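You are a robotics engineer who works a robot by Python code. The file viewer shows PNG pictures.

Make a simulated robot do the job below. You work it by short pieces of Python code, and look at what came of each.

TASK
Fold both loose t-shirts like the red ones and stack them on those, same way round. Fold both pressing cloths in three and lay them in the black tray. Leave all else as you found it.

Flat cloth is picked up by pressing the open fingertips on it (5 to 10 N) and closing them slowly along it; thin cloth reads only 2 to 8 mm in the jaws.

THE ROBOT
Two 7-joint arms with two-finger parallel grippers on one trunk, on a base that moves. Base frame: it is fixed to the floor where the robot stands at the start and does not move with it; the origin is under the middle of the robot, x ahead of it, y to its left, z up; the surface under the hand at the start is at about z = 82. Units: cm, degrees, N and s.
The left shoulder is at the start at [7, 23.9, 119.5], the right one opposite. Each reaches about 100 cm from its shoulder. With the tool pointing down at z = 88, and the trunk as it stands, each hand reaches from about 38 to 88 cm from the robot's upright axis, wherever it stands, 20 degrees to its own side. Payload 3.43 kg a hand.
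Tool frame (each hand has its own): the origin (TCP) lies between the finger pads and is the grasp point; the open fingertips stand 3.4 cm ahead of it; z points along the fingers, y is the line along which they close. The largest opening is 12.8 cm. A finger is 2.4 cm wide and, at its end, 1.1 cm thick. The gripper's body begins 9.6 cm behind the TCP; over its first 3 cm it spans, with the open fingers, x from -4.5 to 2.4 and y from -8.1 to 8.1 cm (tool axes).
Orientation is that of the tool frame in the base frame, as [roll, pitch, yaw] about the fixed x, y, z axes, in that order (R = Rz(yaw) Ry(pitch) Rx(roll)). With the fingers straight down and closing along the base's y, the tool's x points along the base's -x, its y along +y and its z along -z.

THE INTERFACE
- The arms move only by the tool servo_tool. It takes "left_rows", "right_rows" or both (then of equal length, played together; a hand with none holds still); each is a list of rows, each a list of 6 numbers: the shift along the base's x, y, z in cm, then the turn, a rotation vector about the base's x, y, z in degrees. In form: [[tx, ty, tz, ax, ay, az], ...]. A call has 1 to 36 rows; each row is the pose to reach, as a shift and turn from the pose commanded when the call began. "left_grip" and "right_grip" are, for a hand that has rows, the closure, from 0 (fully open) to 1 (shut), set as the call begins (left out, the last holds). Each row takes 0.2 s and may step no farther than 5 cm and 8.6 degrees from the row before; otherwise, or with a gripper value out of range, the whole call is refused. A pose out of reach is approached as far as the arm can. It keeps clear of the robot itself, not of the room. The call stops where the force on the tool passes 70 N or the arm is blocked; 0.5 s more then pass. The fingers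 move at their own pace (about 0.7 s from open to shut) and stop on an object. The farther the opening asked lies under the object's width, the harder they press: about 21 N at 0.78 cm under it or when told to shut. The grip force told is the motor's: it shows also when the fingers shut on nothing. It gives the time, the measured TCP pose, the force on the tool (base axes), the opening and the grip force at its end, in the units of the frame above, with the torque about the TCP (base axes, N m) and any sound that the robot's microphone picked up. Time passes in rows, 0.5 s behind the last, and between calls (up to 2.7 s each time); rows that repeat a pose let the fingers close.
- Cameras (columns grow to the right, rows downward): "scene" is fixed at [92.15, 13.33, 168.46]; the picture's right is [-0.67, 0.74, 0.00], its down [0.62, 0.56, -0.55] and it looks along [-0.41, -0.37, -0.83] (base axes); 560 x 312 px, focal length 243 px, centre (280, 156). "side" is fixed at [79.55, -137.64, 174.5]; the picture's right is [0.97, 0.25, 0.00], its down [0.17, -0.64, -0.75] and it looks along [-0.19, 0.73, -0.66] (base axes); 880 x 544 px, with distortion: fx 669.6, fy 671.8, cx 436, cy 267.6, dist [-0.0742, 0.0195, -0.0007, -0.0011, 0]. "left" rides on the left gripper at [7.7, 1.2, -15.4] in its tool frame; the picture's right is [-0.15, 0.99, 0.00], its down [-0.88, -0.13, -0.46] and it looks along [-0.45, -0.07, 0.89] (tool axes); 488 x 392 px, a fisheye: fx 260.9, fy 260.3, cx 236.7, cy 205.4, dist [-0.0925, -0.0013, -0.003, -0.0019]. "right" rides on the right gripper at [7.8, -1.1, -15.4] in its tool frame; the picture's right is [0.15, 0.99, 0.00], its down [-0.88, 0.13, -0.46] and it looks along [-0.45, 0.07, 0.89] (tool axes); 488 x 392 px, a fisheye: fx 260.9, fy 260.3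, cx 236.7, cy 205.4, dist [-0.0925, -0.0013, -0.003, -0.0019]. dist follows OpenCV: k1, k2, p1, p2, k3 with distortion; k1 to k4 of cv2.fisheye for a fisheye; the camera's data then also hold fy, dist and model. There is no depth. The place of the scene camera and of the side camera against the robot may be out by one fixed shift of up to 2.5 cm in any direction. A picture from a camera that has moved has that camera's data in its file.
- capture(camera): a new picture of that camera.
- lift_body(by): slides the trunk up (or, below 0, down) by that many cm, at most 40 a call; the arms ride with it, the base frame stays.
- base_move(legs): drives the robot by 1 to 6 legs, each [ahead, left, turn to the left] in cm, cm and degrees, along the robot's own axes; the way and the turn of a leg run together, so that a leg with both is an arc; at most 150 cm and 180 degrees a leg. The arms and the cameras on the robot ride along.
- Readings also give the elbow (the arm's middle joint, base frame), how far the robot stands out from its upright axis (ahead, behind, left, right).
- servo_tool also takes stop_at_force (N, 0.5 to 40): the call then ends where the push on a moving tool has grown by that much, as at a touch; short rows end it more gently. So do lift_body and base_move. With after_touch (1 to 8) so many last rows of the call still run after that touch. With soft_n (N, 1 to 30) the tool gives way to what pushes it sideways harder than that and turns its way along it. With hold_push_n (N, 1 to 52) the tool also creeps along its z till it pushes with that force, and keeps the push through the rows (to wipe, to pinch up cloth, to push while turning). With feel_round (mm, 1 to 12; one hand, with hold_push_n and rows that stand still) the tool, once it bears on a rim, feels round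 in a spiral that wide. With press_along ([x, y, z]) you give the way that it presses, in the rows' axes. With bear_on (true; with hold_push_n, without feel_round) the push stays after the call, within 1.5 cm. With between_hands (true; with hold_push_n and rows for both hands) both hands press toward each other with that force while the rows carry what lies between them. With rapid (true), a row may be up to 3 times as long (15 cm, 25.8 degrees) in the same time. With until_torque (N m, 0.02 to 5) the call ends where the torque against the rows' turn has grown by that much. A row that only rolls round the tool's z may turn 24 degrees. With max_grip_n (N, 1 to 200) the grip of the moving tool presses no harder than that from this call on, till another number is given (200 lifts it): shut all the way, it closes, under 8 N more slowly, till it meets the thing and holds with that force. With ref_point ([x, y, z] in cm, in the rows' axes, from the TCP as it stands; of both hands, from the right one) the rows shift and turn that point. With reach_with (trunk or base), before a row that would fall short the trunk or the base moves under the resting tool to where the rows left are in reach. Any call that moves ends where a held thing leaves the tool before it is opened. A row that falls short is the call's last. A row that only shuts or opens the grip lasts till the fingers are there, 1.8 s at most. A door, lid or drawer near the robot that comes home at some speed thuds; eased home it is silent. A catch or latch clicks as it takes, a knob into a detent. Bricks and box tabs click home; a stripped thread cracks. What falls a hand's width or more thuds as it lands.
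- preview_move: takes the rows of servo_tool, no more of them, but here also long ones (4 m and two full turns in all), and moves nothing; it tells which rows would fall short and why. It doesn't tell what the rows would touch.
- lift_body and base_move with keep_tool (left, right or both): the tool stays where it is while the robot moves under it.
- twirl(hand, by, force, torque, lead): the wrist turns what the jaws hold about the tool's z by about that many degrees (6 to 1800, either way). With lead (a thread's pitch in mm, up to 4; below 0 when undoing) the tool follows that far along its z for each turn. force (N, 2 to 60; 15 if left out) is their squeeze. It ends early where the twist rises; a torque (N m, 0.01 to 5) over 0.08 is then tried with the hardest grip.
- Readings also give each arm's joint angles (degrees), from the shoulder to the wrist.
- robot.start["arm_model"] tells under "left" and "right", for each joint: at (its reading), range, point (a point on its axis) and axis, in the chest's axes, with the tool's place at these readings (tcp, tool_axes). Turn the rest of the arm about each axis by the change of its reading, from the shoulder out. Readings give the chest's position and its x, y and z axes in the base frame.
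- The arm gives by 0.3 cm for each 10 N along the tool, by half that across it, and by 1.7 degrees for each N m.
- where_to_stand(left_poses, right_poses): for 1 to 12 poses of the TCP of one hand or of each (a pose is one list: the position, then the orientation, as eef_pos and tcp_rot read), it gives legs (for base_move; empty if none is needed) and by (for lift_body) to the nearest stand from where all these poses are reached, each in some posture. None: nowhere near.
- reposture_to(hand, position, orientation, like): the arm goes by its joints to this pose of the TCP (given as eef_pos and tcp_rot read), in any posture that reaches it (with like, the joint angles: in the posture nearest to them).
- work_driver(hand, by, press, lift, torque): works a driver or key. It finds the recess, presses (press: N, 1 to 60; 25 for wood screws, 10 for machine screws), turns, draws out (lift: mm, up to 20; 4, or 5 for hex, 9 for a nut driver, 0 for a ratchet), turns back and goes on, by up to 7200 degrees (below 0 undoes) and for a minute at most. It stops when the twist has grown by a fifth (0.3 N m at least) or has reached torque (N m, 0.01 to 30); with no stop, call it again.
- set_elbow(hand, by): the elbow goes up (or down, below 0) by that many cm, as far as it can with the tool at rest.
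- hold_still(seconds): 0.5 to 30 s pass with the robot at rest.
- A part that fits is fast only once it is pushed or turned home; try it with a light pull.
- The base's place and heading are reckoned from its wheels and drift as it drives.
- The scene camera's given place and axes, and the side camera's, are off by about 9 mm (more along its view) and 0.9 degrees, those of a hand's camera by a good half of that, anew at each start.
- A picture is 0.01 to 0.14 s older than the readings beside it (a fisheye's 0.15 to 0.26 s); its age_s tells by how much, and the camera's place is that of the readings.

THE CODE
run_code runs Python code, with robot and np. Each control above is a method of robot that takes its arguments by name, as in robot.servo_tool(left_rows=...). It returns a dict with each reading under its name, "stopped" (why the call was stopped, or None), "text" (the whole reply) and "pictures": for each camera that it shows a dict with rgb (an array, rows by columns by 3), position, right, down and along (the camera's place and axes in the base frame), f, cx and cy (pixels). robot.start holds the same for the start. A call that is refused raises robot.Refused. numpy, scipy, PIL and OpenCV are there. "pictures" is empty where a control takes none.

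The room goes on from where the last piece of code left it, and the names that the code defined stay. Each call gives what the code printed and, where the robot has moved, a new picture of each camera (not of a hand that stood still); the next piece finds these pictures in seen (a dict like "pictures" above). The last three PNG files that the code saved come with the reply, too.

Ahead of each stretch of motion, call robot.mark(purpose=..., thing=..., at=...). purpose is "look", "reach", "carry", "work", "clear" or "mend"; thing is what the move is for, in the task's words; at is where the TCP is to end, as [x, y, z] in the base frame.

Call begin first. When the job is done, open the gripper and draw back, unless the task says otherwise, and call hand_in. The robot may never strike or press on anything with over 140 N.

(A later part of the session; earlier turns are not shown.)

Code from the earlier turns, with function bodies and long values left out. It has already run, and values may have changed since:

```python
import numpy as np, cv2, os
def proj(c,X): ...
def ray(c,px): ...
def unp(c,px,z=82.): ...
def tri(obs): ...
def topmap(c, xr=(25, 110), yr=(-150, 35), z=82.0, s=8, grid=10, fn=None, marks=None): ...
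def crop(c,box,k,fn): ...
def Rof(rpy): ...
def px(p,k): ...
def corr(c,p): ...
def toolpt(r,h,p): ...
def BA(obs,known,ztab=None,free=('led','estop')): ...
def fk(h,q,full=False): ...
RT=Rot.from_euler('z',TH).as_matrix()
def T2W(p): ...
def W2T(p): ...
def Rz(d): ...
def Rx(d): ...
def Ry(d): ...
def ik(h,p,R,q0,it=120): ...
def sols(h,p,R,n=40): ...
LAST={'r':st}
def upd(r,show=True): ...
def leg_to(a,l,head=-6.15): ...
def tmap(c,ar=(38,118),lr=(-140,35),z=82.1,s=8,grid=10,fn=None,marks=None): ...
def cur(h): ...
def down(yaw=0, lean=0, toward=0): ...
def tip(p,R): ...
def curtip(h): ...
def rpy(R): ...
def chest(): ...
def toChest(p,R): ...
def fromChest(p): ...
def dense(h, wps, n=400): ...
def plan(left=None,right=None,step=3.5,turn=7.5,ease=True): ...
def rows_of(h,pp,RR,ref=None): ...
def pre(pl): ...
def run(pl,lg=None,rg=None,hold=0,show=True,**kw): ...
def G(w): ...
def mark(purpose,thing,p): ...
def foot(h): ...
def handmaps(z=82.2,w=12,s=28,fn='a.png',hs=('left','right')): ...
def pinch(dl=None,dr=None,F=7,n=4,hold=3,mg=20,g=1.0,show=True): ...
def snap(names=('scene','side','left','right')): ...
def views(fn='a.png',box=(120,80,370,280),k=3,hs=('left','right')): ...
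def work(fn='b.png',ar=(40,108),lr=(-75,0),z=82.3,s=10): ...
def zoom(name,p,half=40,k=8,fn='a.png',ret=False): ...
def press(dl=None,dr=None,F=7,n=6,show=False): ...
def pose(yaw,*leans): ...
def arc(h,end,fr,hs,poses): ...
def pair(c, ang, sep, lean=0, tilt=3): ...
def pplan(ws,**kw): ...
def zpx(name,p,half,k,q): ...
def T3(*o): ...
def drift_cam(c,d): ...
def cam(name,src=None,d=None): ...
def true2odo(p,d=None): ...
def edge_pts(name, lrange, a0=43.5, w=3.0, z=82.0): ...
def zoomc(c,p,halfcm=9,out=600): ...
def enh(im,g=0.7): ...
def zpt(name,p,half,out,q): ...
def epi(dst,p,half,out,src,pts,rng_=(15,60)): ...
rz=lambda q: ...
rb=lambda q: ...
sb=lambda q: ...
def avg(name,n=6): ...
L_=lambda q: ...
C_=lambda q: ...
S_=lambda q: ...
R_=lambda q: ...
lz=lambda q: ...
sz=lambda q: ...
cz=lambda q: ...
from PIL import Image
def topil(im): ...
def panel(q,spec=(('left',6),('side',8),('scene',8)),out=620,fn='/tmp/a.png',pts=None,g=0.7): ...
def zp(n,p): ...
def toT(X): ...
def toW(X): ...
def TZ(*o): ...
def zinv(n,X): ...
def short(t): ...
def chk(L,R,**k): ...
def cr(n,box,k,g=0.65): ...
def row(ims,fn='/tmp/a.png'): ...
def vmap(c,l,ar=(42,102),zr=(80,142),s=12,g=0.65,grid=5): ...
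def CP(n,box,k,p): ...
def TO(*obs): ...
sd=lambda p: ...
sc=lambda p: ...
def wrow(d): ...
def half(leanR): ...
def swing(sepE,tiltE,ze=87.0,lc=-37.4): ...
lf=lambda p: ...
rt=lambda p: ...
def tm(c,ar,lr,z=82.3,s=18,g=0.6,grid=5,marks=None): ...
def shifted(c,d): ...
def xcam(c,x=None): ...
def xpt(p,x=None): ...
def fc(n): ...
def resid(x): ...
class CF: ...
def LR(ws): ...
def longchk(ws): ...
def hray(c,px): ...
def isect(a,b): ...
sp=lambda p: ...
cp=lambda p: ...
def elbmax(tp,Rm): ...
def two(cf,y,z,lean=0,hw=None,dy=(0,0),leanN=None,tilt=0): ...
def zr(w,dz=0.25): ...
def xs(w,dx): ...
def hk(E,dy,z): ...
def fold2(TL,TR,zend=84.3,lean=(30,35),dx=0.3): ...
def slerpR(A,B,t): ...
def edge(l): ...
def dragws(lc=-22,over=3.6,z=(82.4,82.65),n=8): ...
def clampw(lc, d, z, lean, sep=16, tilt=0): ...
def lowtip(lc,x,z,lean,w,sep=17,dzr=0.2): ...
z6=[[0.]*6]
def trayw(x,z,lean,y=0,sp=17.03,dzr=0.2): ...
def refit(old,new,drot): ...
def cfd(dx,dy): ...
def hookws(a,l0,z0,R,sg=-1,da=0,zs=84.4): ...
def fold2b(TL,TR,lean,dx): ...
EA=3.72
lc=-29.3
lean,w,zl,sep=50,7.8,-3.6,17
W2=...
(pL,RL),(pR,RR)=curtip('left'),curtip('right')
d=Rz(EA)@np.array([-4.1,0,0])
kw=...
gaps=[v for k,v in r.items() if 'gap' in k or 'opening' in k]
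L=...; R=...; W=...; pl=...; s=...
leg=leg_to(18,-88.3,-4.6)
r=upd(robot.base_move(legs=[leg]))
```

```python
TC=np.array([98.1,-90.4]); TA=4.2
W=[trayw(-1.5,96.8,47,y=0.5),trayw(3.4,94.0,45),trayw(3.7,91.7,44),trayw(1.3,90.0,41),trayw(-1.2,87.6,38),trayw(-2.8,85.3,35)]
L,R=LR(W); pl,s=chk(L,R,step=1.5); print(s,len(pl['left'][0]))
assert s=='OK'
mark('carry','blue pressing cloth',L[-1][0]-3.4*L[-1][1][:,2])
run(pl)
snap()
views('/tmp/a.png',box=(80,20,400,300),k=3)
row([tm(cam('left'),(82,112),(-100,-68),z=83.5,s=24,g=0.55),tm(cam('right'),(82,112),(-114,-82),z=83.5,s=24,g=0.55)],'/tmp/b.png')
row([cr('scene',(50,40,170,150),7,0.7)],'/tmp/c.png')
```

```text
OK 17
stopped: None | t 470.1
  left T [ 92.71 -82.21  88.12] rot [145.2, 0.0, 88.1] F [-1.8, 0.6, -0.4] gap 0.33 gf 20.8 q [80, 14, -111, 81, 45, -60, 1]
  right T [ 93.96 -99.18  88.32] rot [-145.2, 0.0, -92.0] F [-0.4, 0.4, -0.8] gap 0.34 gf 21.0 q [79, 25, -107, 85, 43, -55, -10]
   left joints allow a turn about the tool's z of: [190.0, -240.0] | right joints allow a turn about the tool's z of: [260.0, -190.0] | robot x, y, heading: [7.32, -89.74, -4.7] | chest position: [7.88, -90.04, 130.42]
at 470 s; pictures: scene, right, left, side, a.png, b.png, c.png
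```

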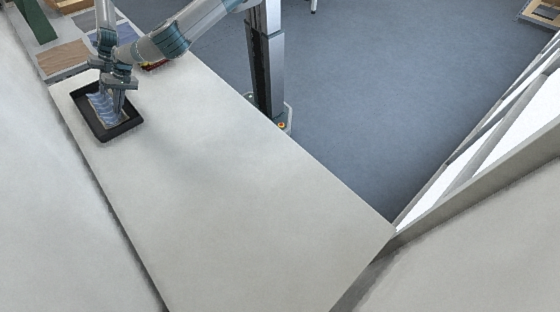

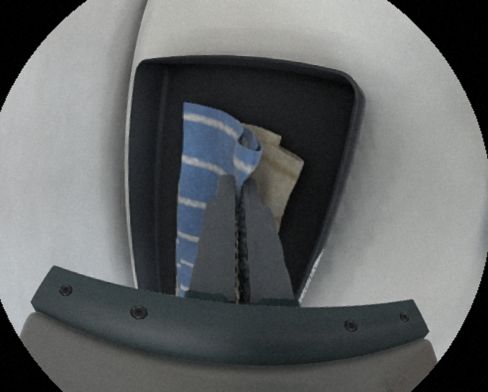

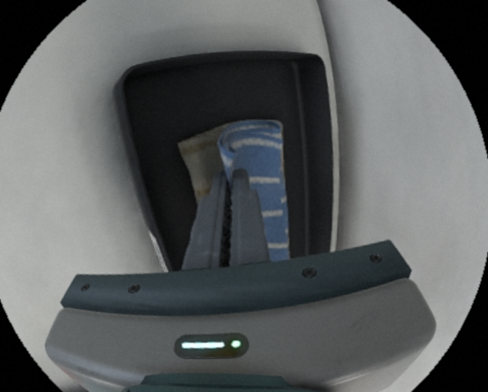

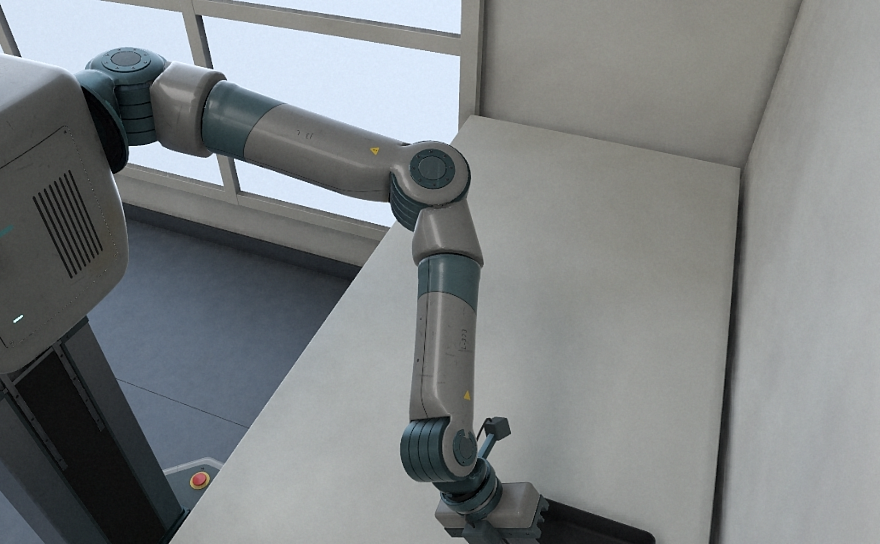

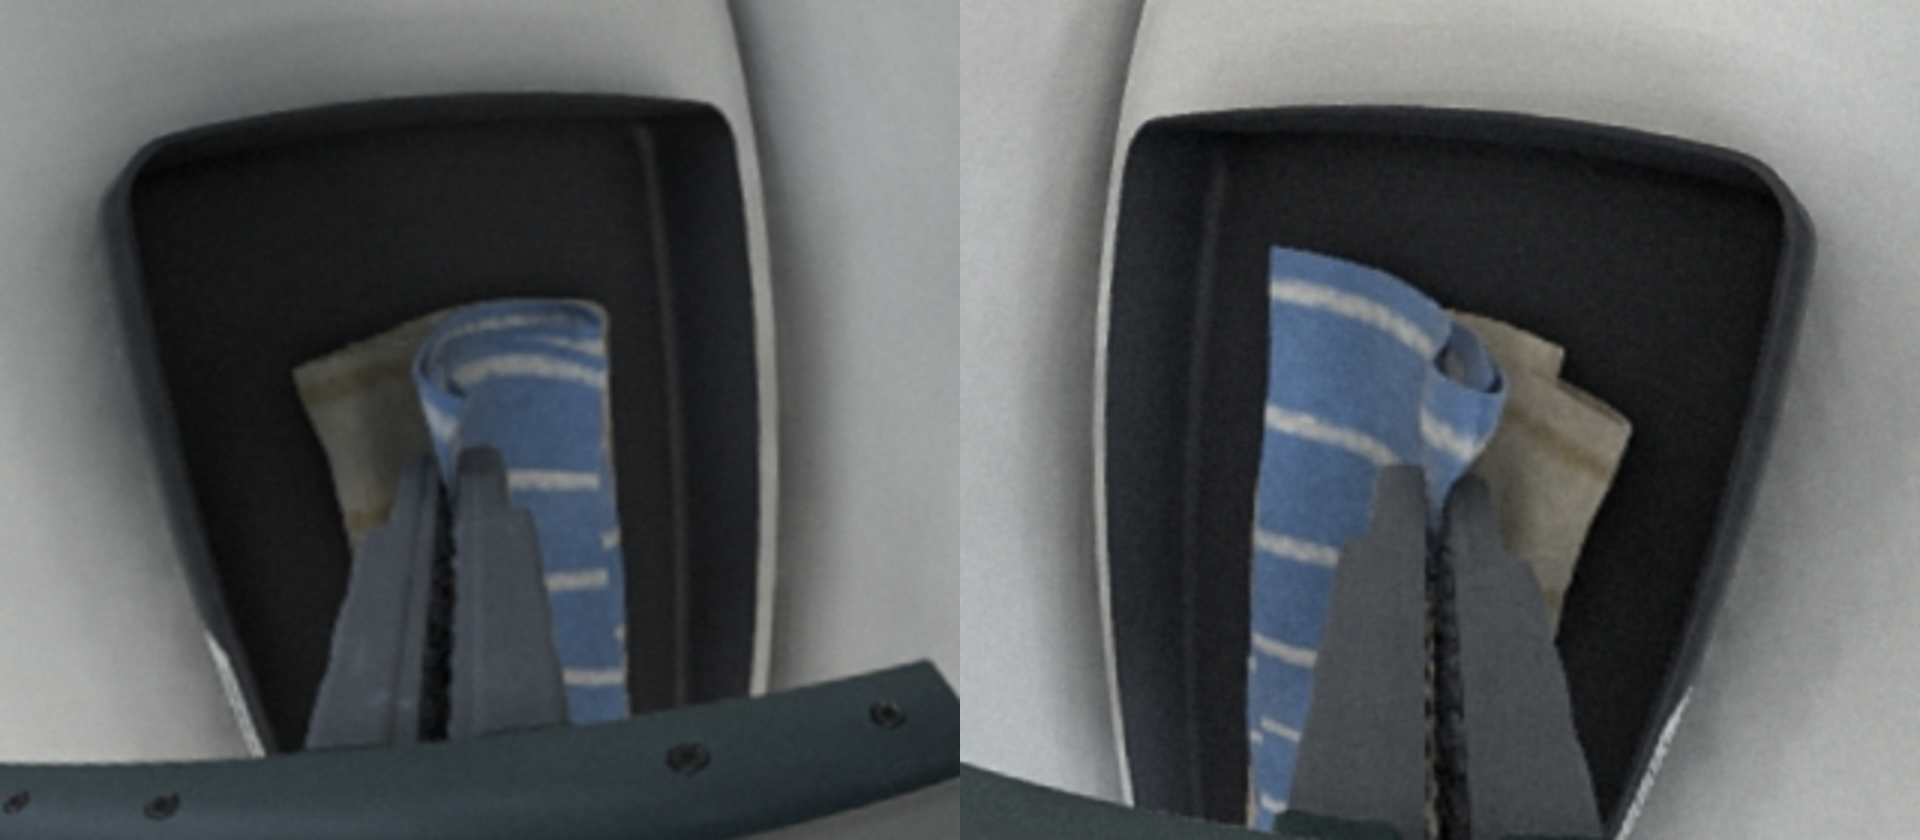

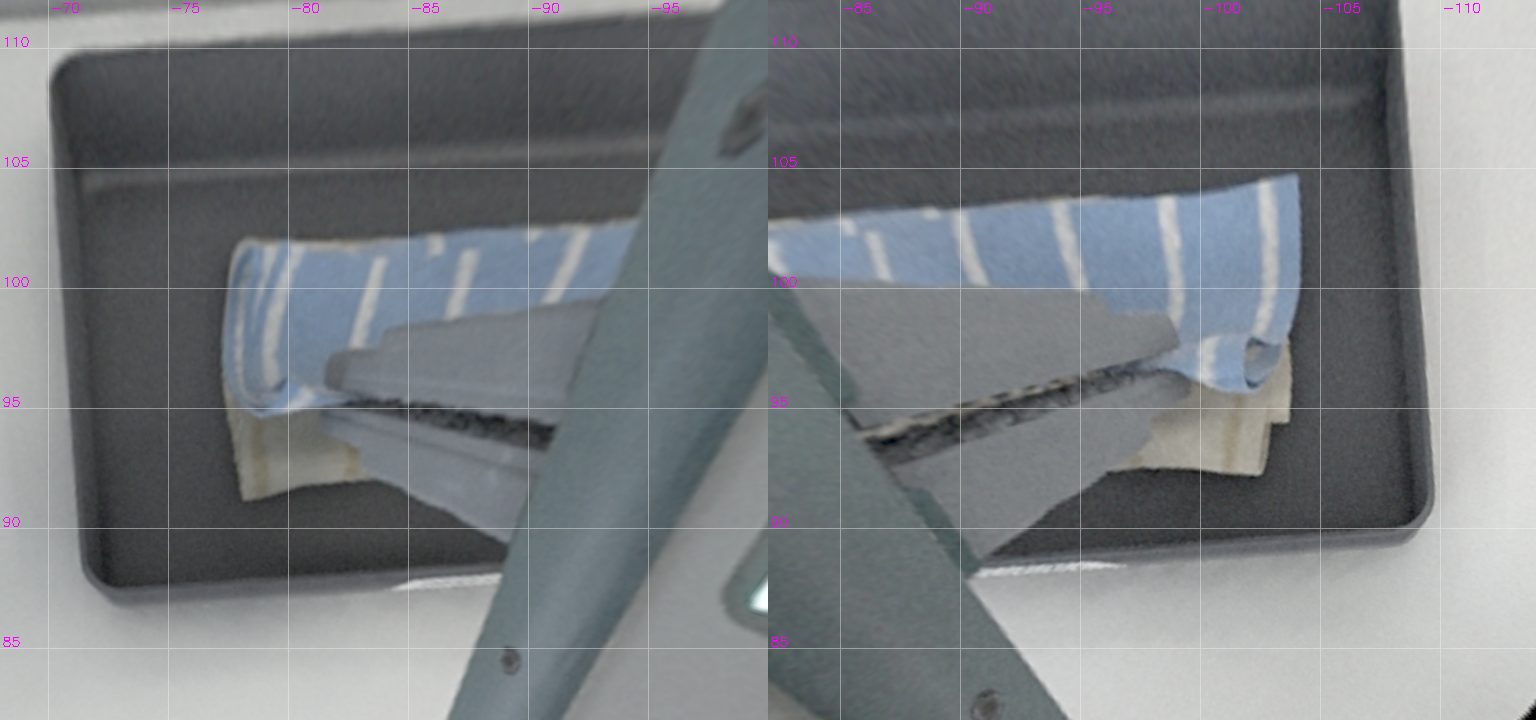

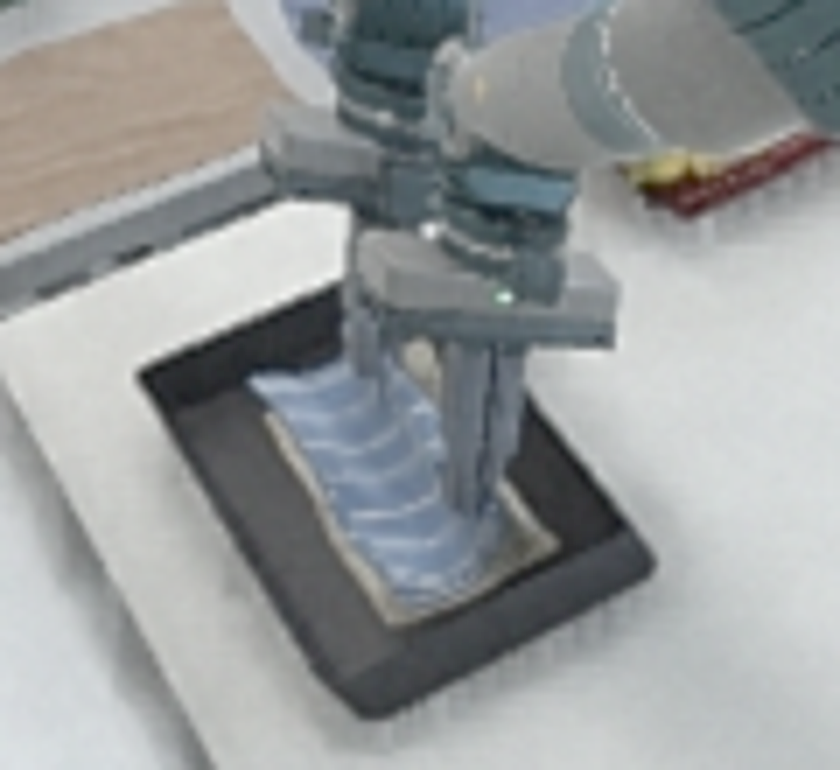

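```python
W=[trayw(-3.3,85.0,35)]
L,R=LR(W); pl,s=chk(L,R,step=0.6); assert s=='OK'
mark('carry','blue pressing cloth',L[-1][0]-3.4*L[-1][1][:,2])
run(pl,show=False)
W=[trayw(-3.35,85.05,35),trayw(-3.9,85.6,33),trayw(-5.1,87.2,30),trayw(-6.3,89.6,27),trayw(-9,96,18)]
L,R=LR(W); pl,s=chk(L,R,step=1.5); print(s,len(pl['left'][0]))
assert s=='OK'
for h in pl:
    p,Rm=pl[h]; pl[h]=(np.r_[[cur(h)[0]],p],np.r_[[cur(h)[1]],Rm])
mark('clear','blue pressing cloth',L[-1][0]-3.4*L[-1][1][:,2])
run(pl,lg=G(2.2),rg=G(2.2))
snap()
views('/tmp/a.png',box=(80,20,400,300),k=3)
row([tm(cam('left'),(82,112),(-100,-68),z=84,s=24,g=0.55),tm(cam('right'),(82,112),(-114,-82),z=84,s=24,g=0.55)],'/tmp/b.png')
row([cr('scene',(50,20,200,150),7,0.7)],'/tmp/c.png')
```

```text
OK 10
stopped: None | t 473.7
  left T [ 87.4  -82.71  99.13] rot [161.6, 0.2, 88.0] F [-0.3, 0.4, -0.7] gap 2.23 gf 0.1 q [91, 17, -105, 88, 73, -71, -11]
  right T [ 88.67 -99.61  99.31] rot [-161.7, -0.1, -91.9] F [0.5, 0.4, -1.3] gap 2.15 gf 0.1 q [91, 28, -104, 92, 73, -68, -23]
   left joints allow a turn about the tool's z of: [160.0, -240.0] | right joints allow a turn about the tool's z of: [260.0, -150.0] | robot x, y, heading: [7.32, -89.74, -4.7] | chest position: [7.88, -90.03, 130.2]
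at 474 s; pictures: scene, right, left, side, a.png, b.png, c.png
```

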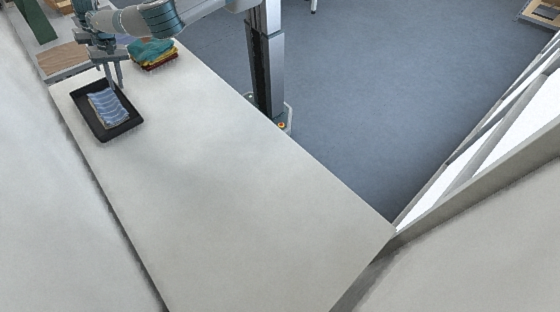

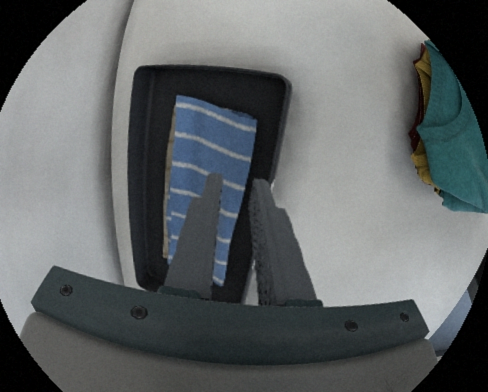

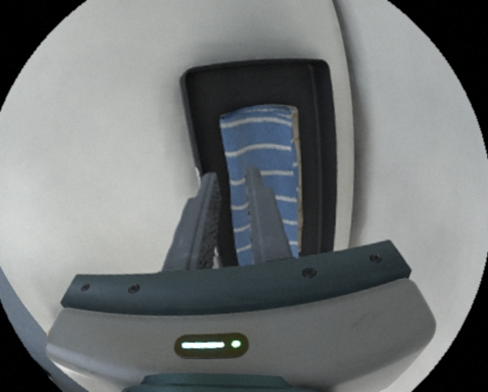

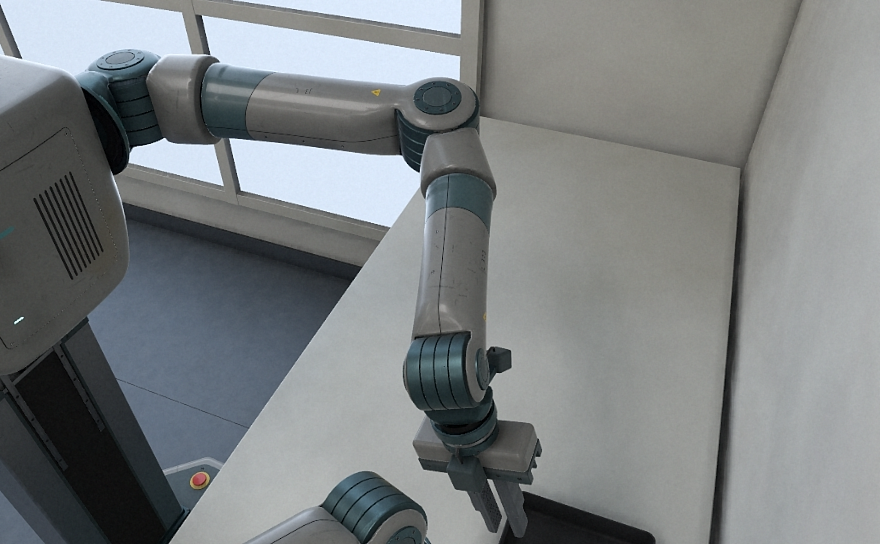

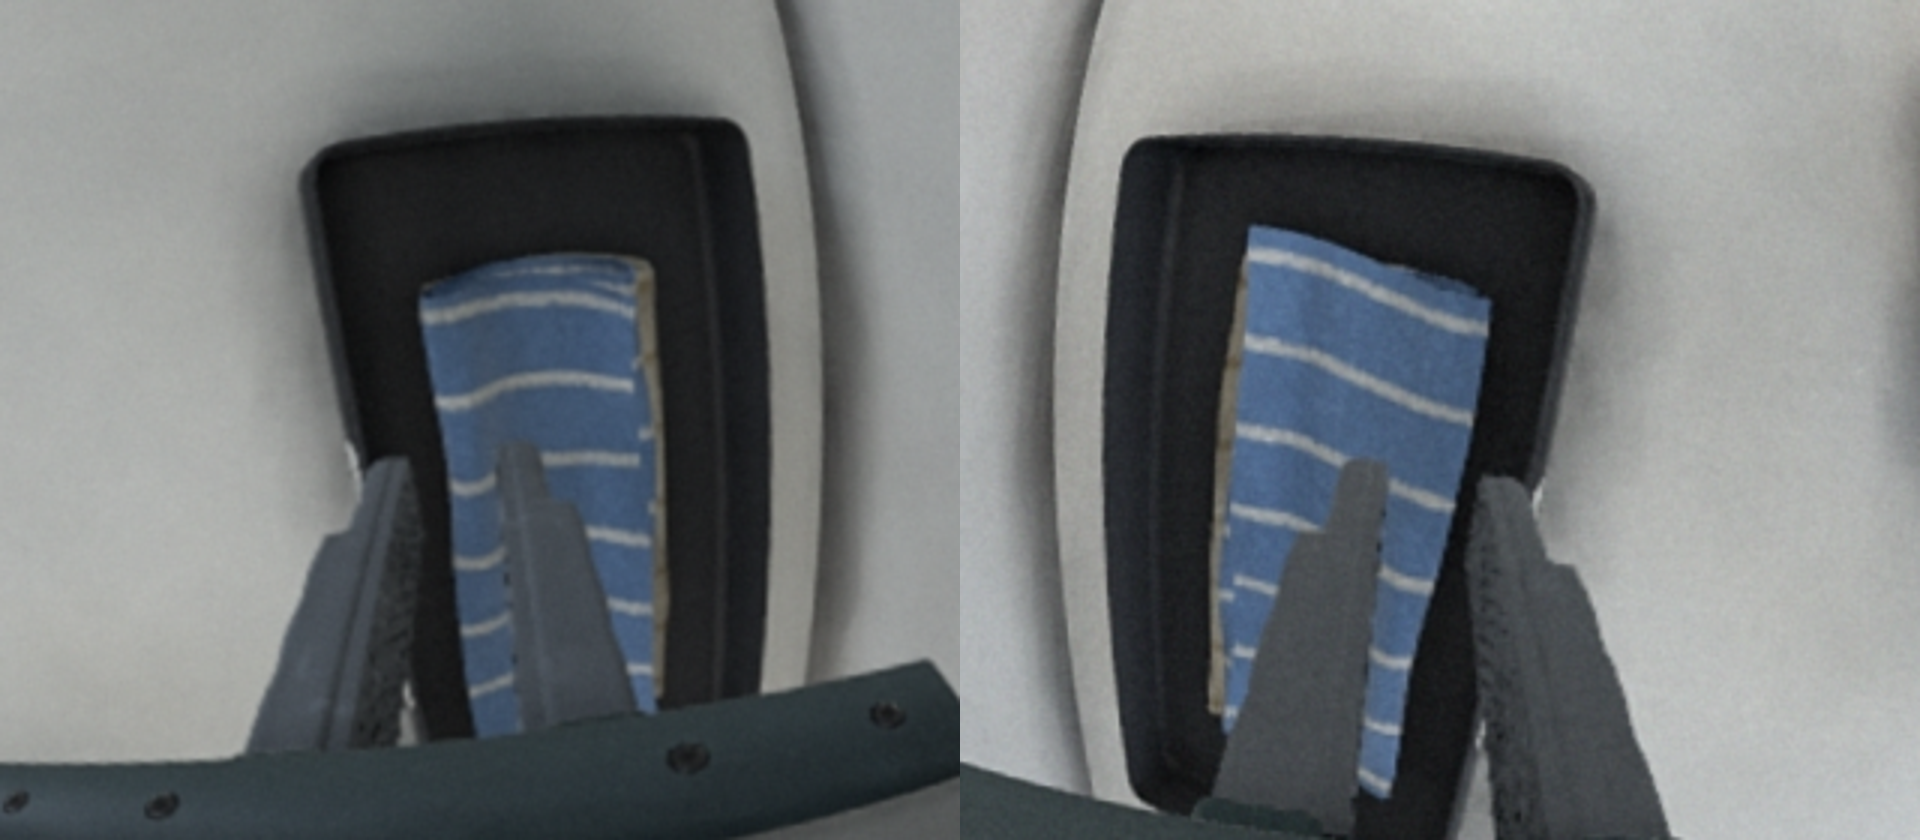

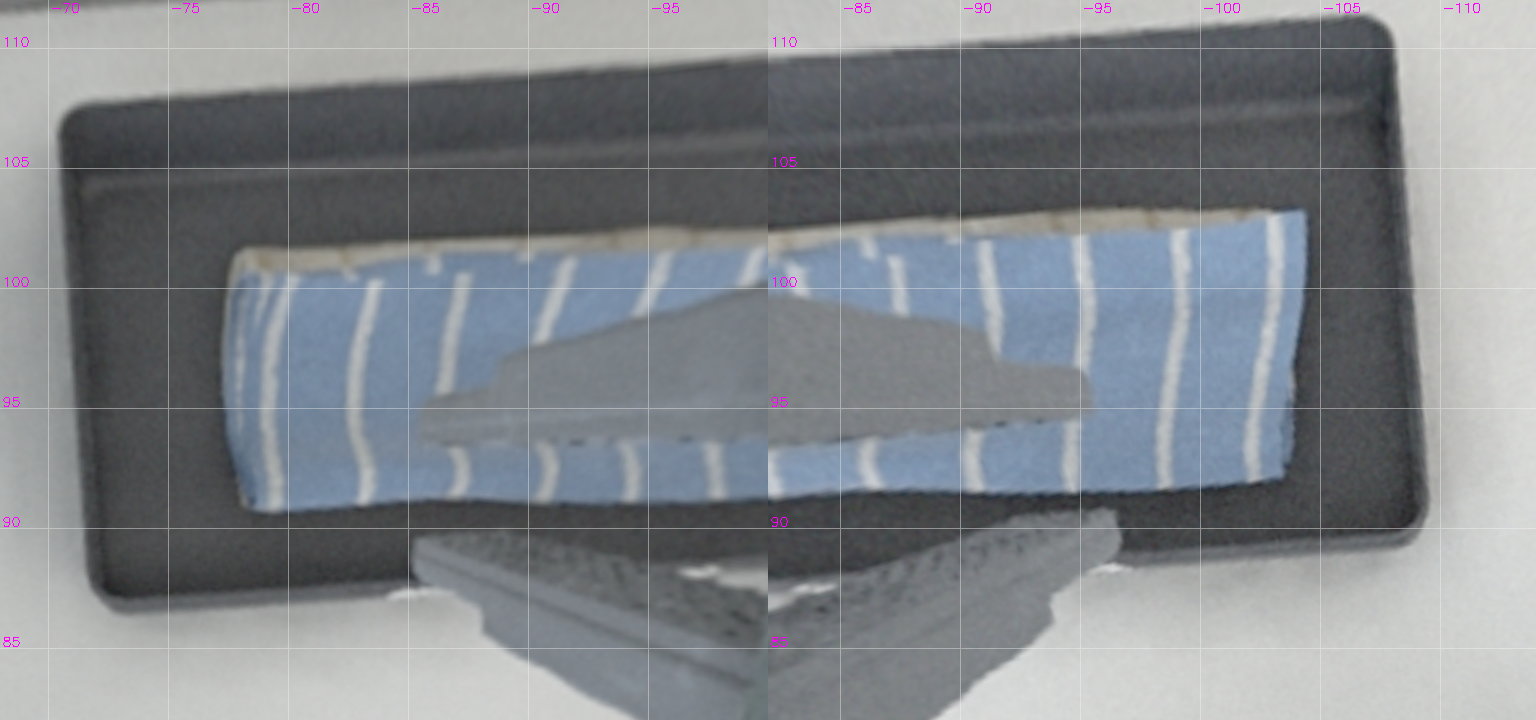

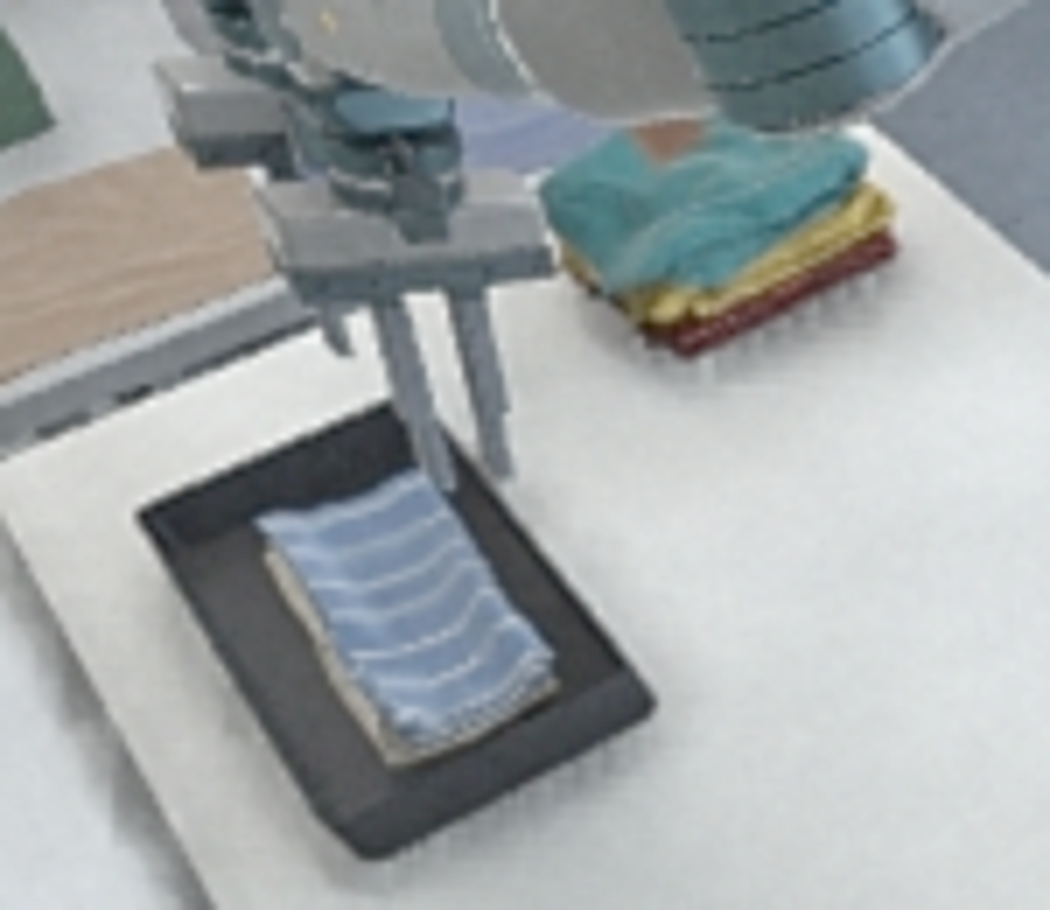

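```python
W=[trayw(-16,103,14,y=1,sp=20),trayw(-32,110,10,y=2,sp=28)]
L,R=LR(W); pl,s=chk(L,R,step=3.5); print(s,len(pl['left'][0])); assert s=='OK'
mark('clear','blue pressing cloth',L[-1][0]-3.4*L[-1][1][:,2])
run(pl,lg=0,rg=0)
snap()
row([cr('right',(100,0,400,260),3.5,0.7),cr('scene',(60,15,200,150),6.5,0.7)],'/tmp/a.png')
row([tm(cam('right'),(46,84),(-132,-96),z=90,s=22,g=0.6)],'/tmp/b.png')
row([cr('scene',(0,0,560,312),2,0.8),Image.fromarray(robot.start['pictures']['scene']['rgb']).resize((840,468),Image.BICUBIC)],'/tmp/c.png')
```

```text
OK 10
stopped: None | t 476.2
  left T [ 64.38 -76.82 113.45] rot [169.8, -0.1, 88.0] F [-0.3, 0.1, -0.6] gap 12.79 gf 0.1 q [106, 32, -97, 130, 91, -84, 10]
  right T [  66.47 -104.83  113.61] rot [-169.6, 0.2, -91.8] F [-0.1, 0.2, -0.3] gap 12.75 gf 0.1 q [106, 44, -97, 131, 91, -84, -5]
   left joints allow a turn about the tool's z of: [180.0, -160.0] | right joints allow a turn about the tool's z of: [170.0, -160.0] | robot x, y, heading: [7.32, -89.74, -4.7] | chest position: [7.69, -90.03, 130.37]
at 476 s; pictures: scene, right, left, side, a.png, b.png, c.png
```

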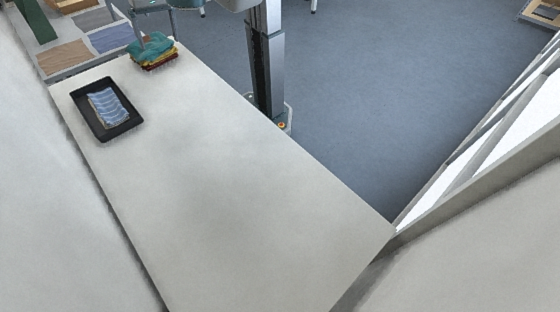

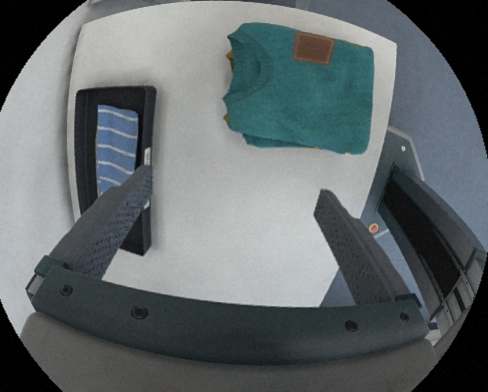

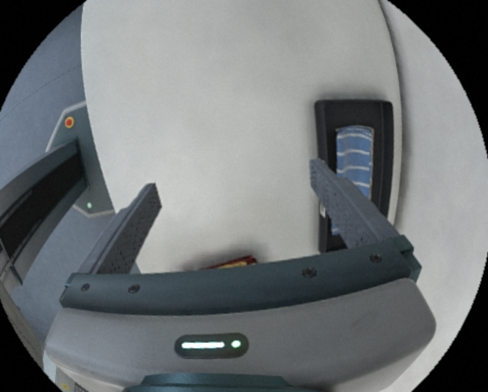

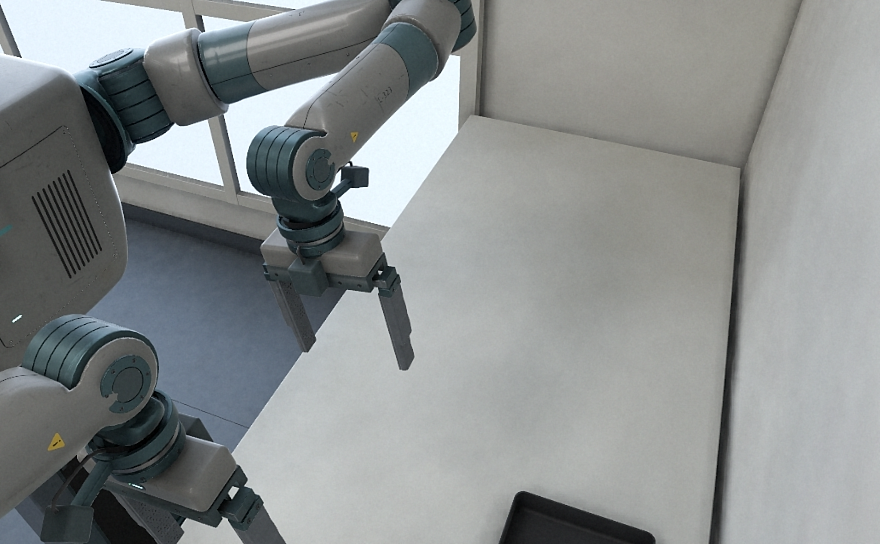

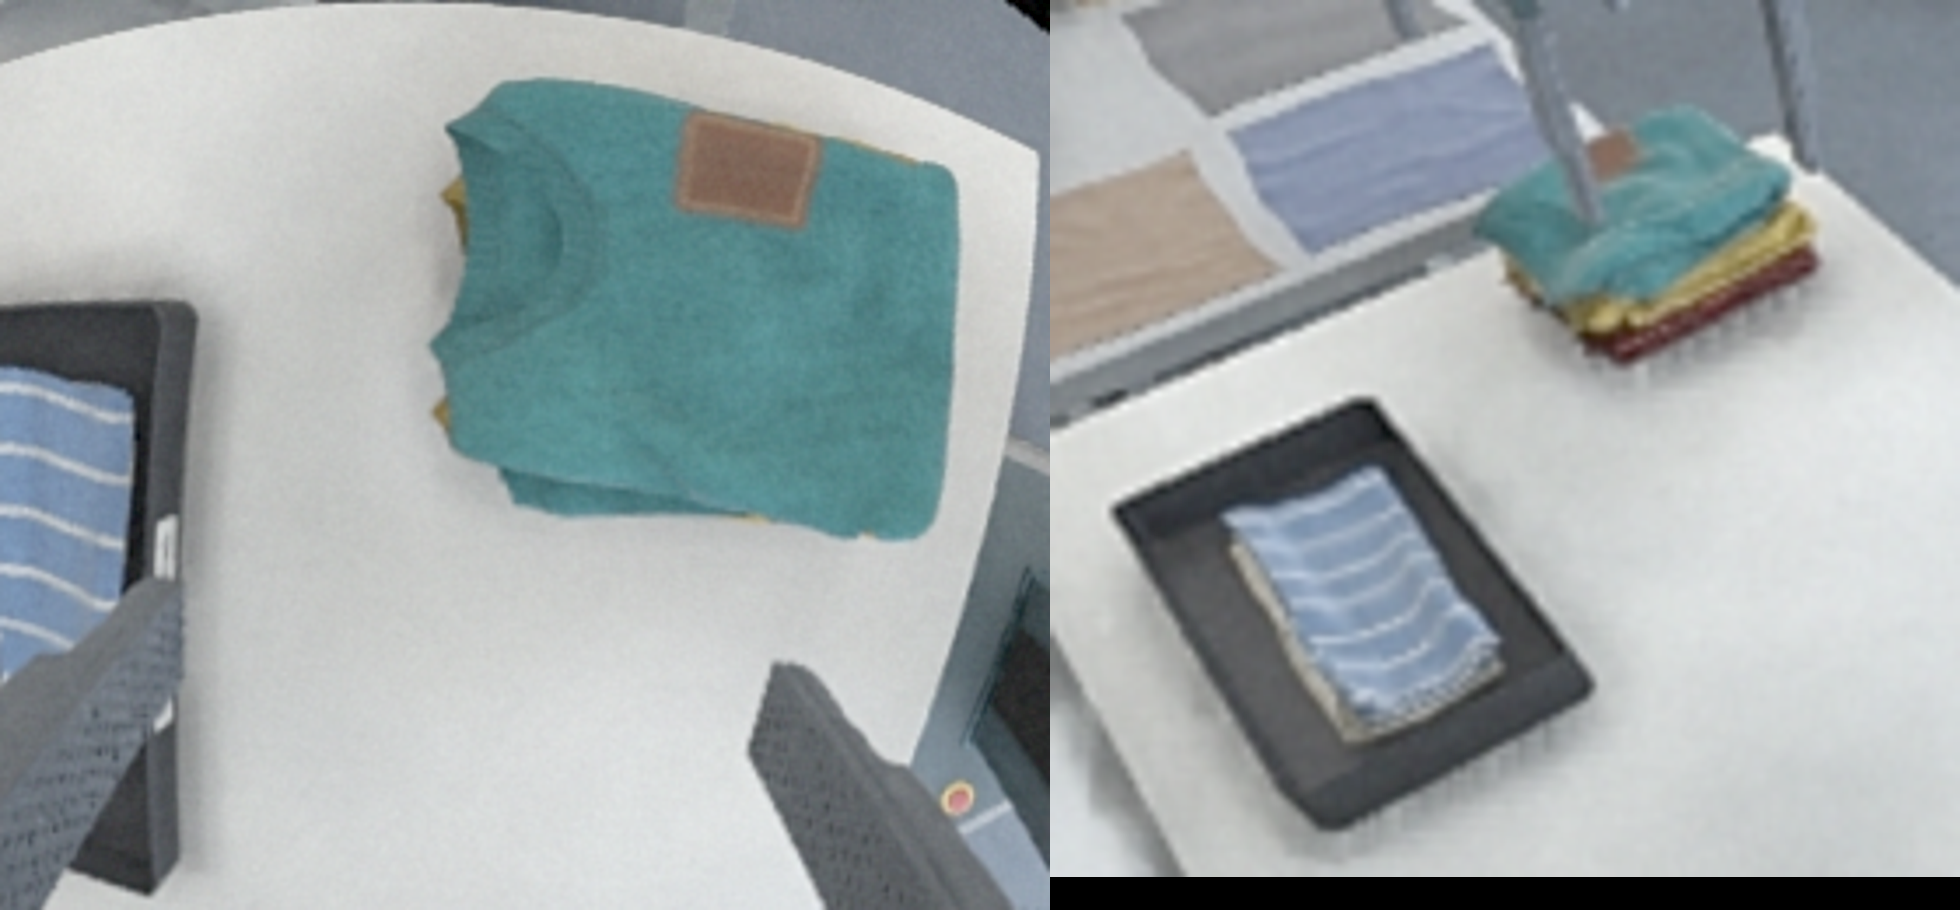

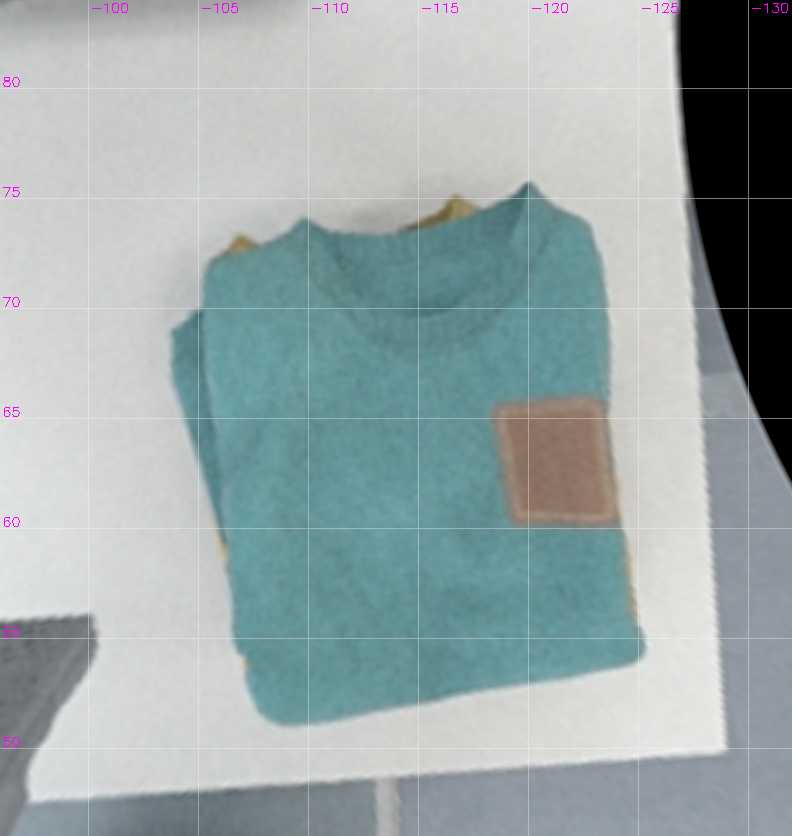

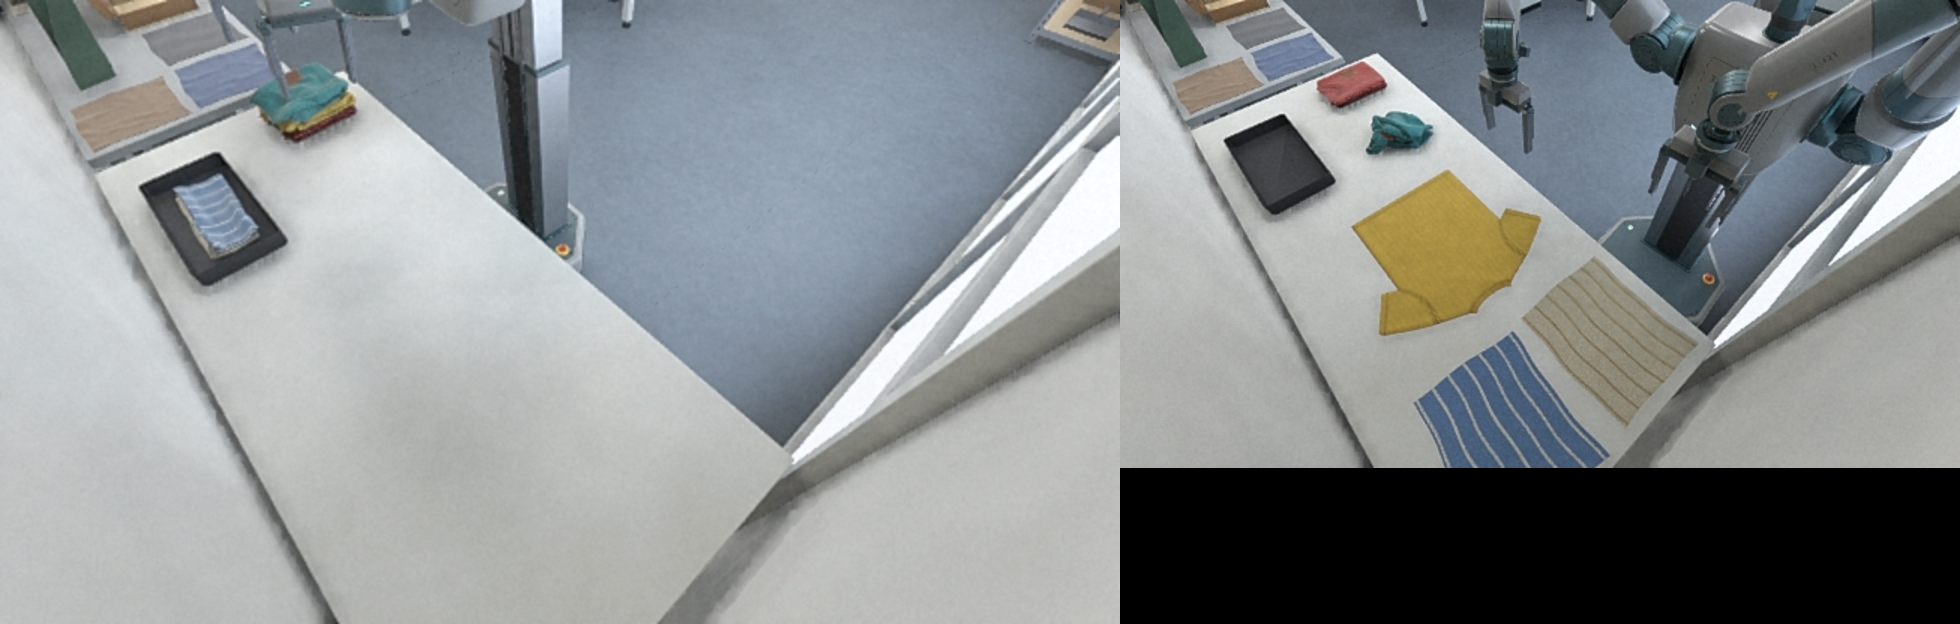

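Request:
hand_in()

```text
Handed in.
```

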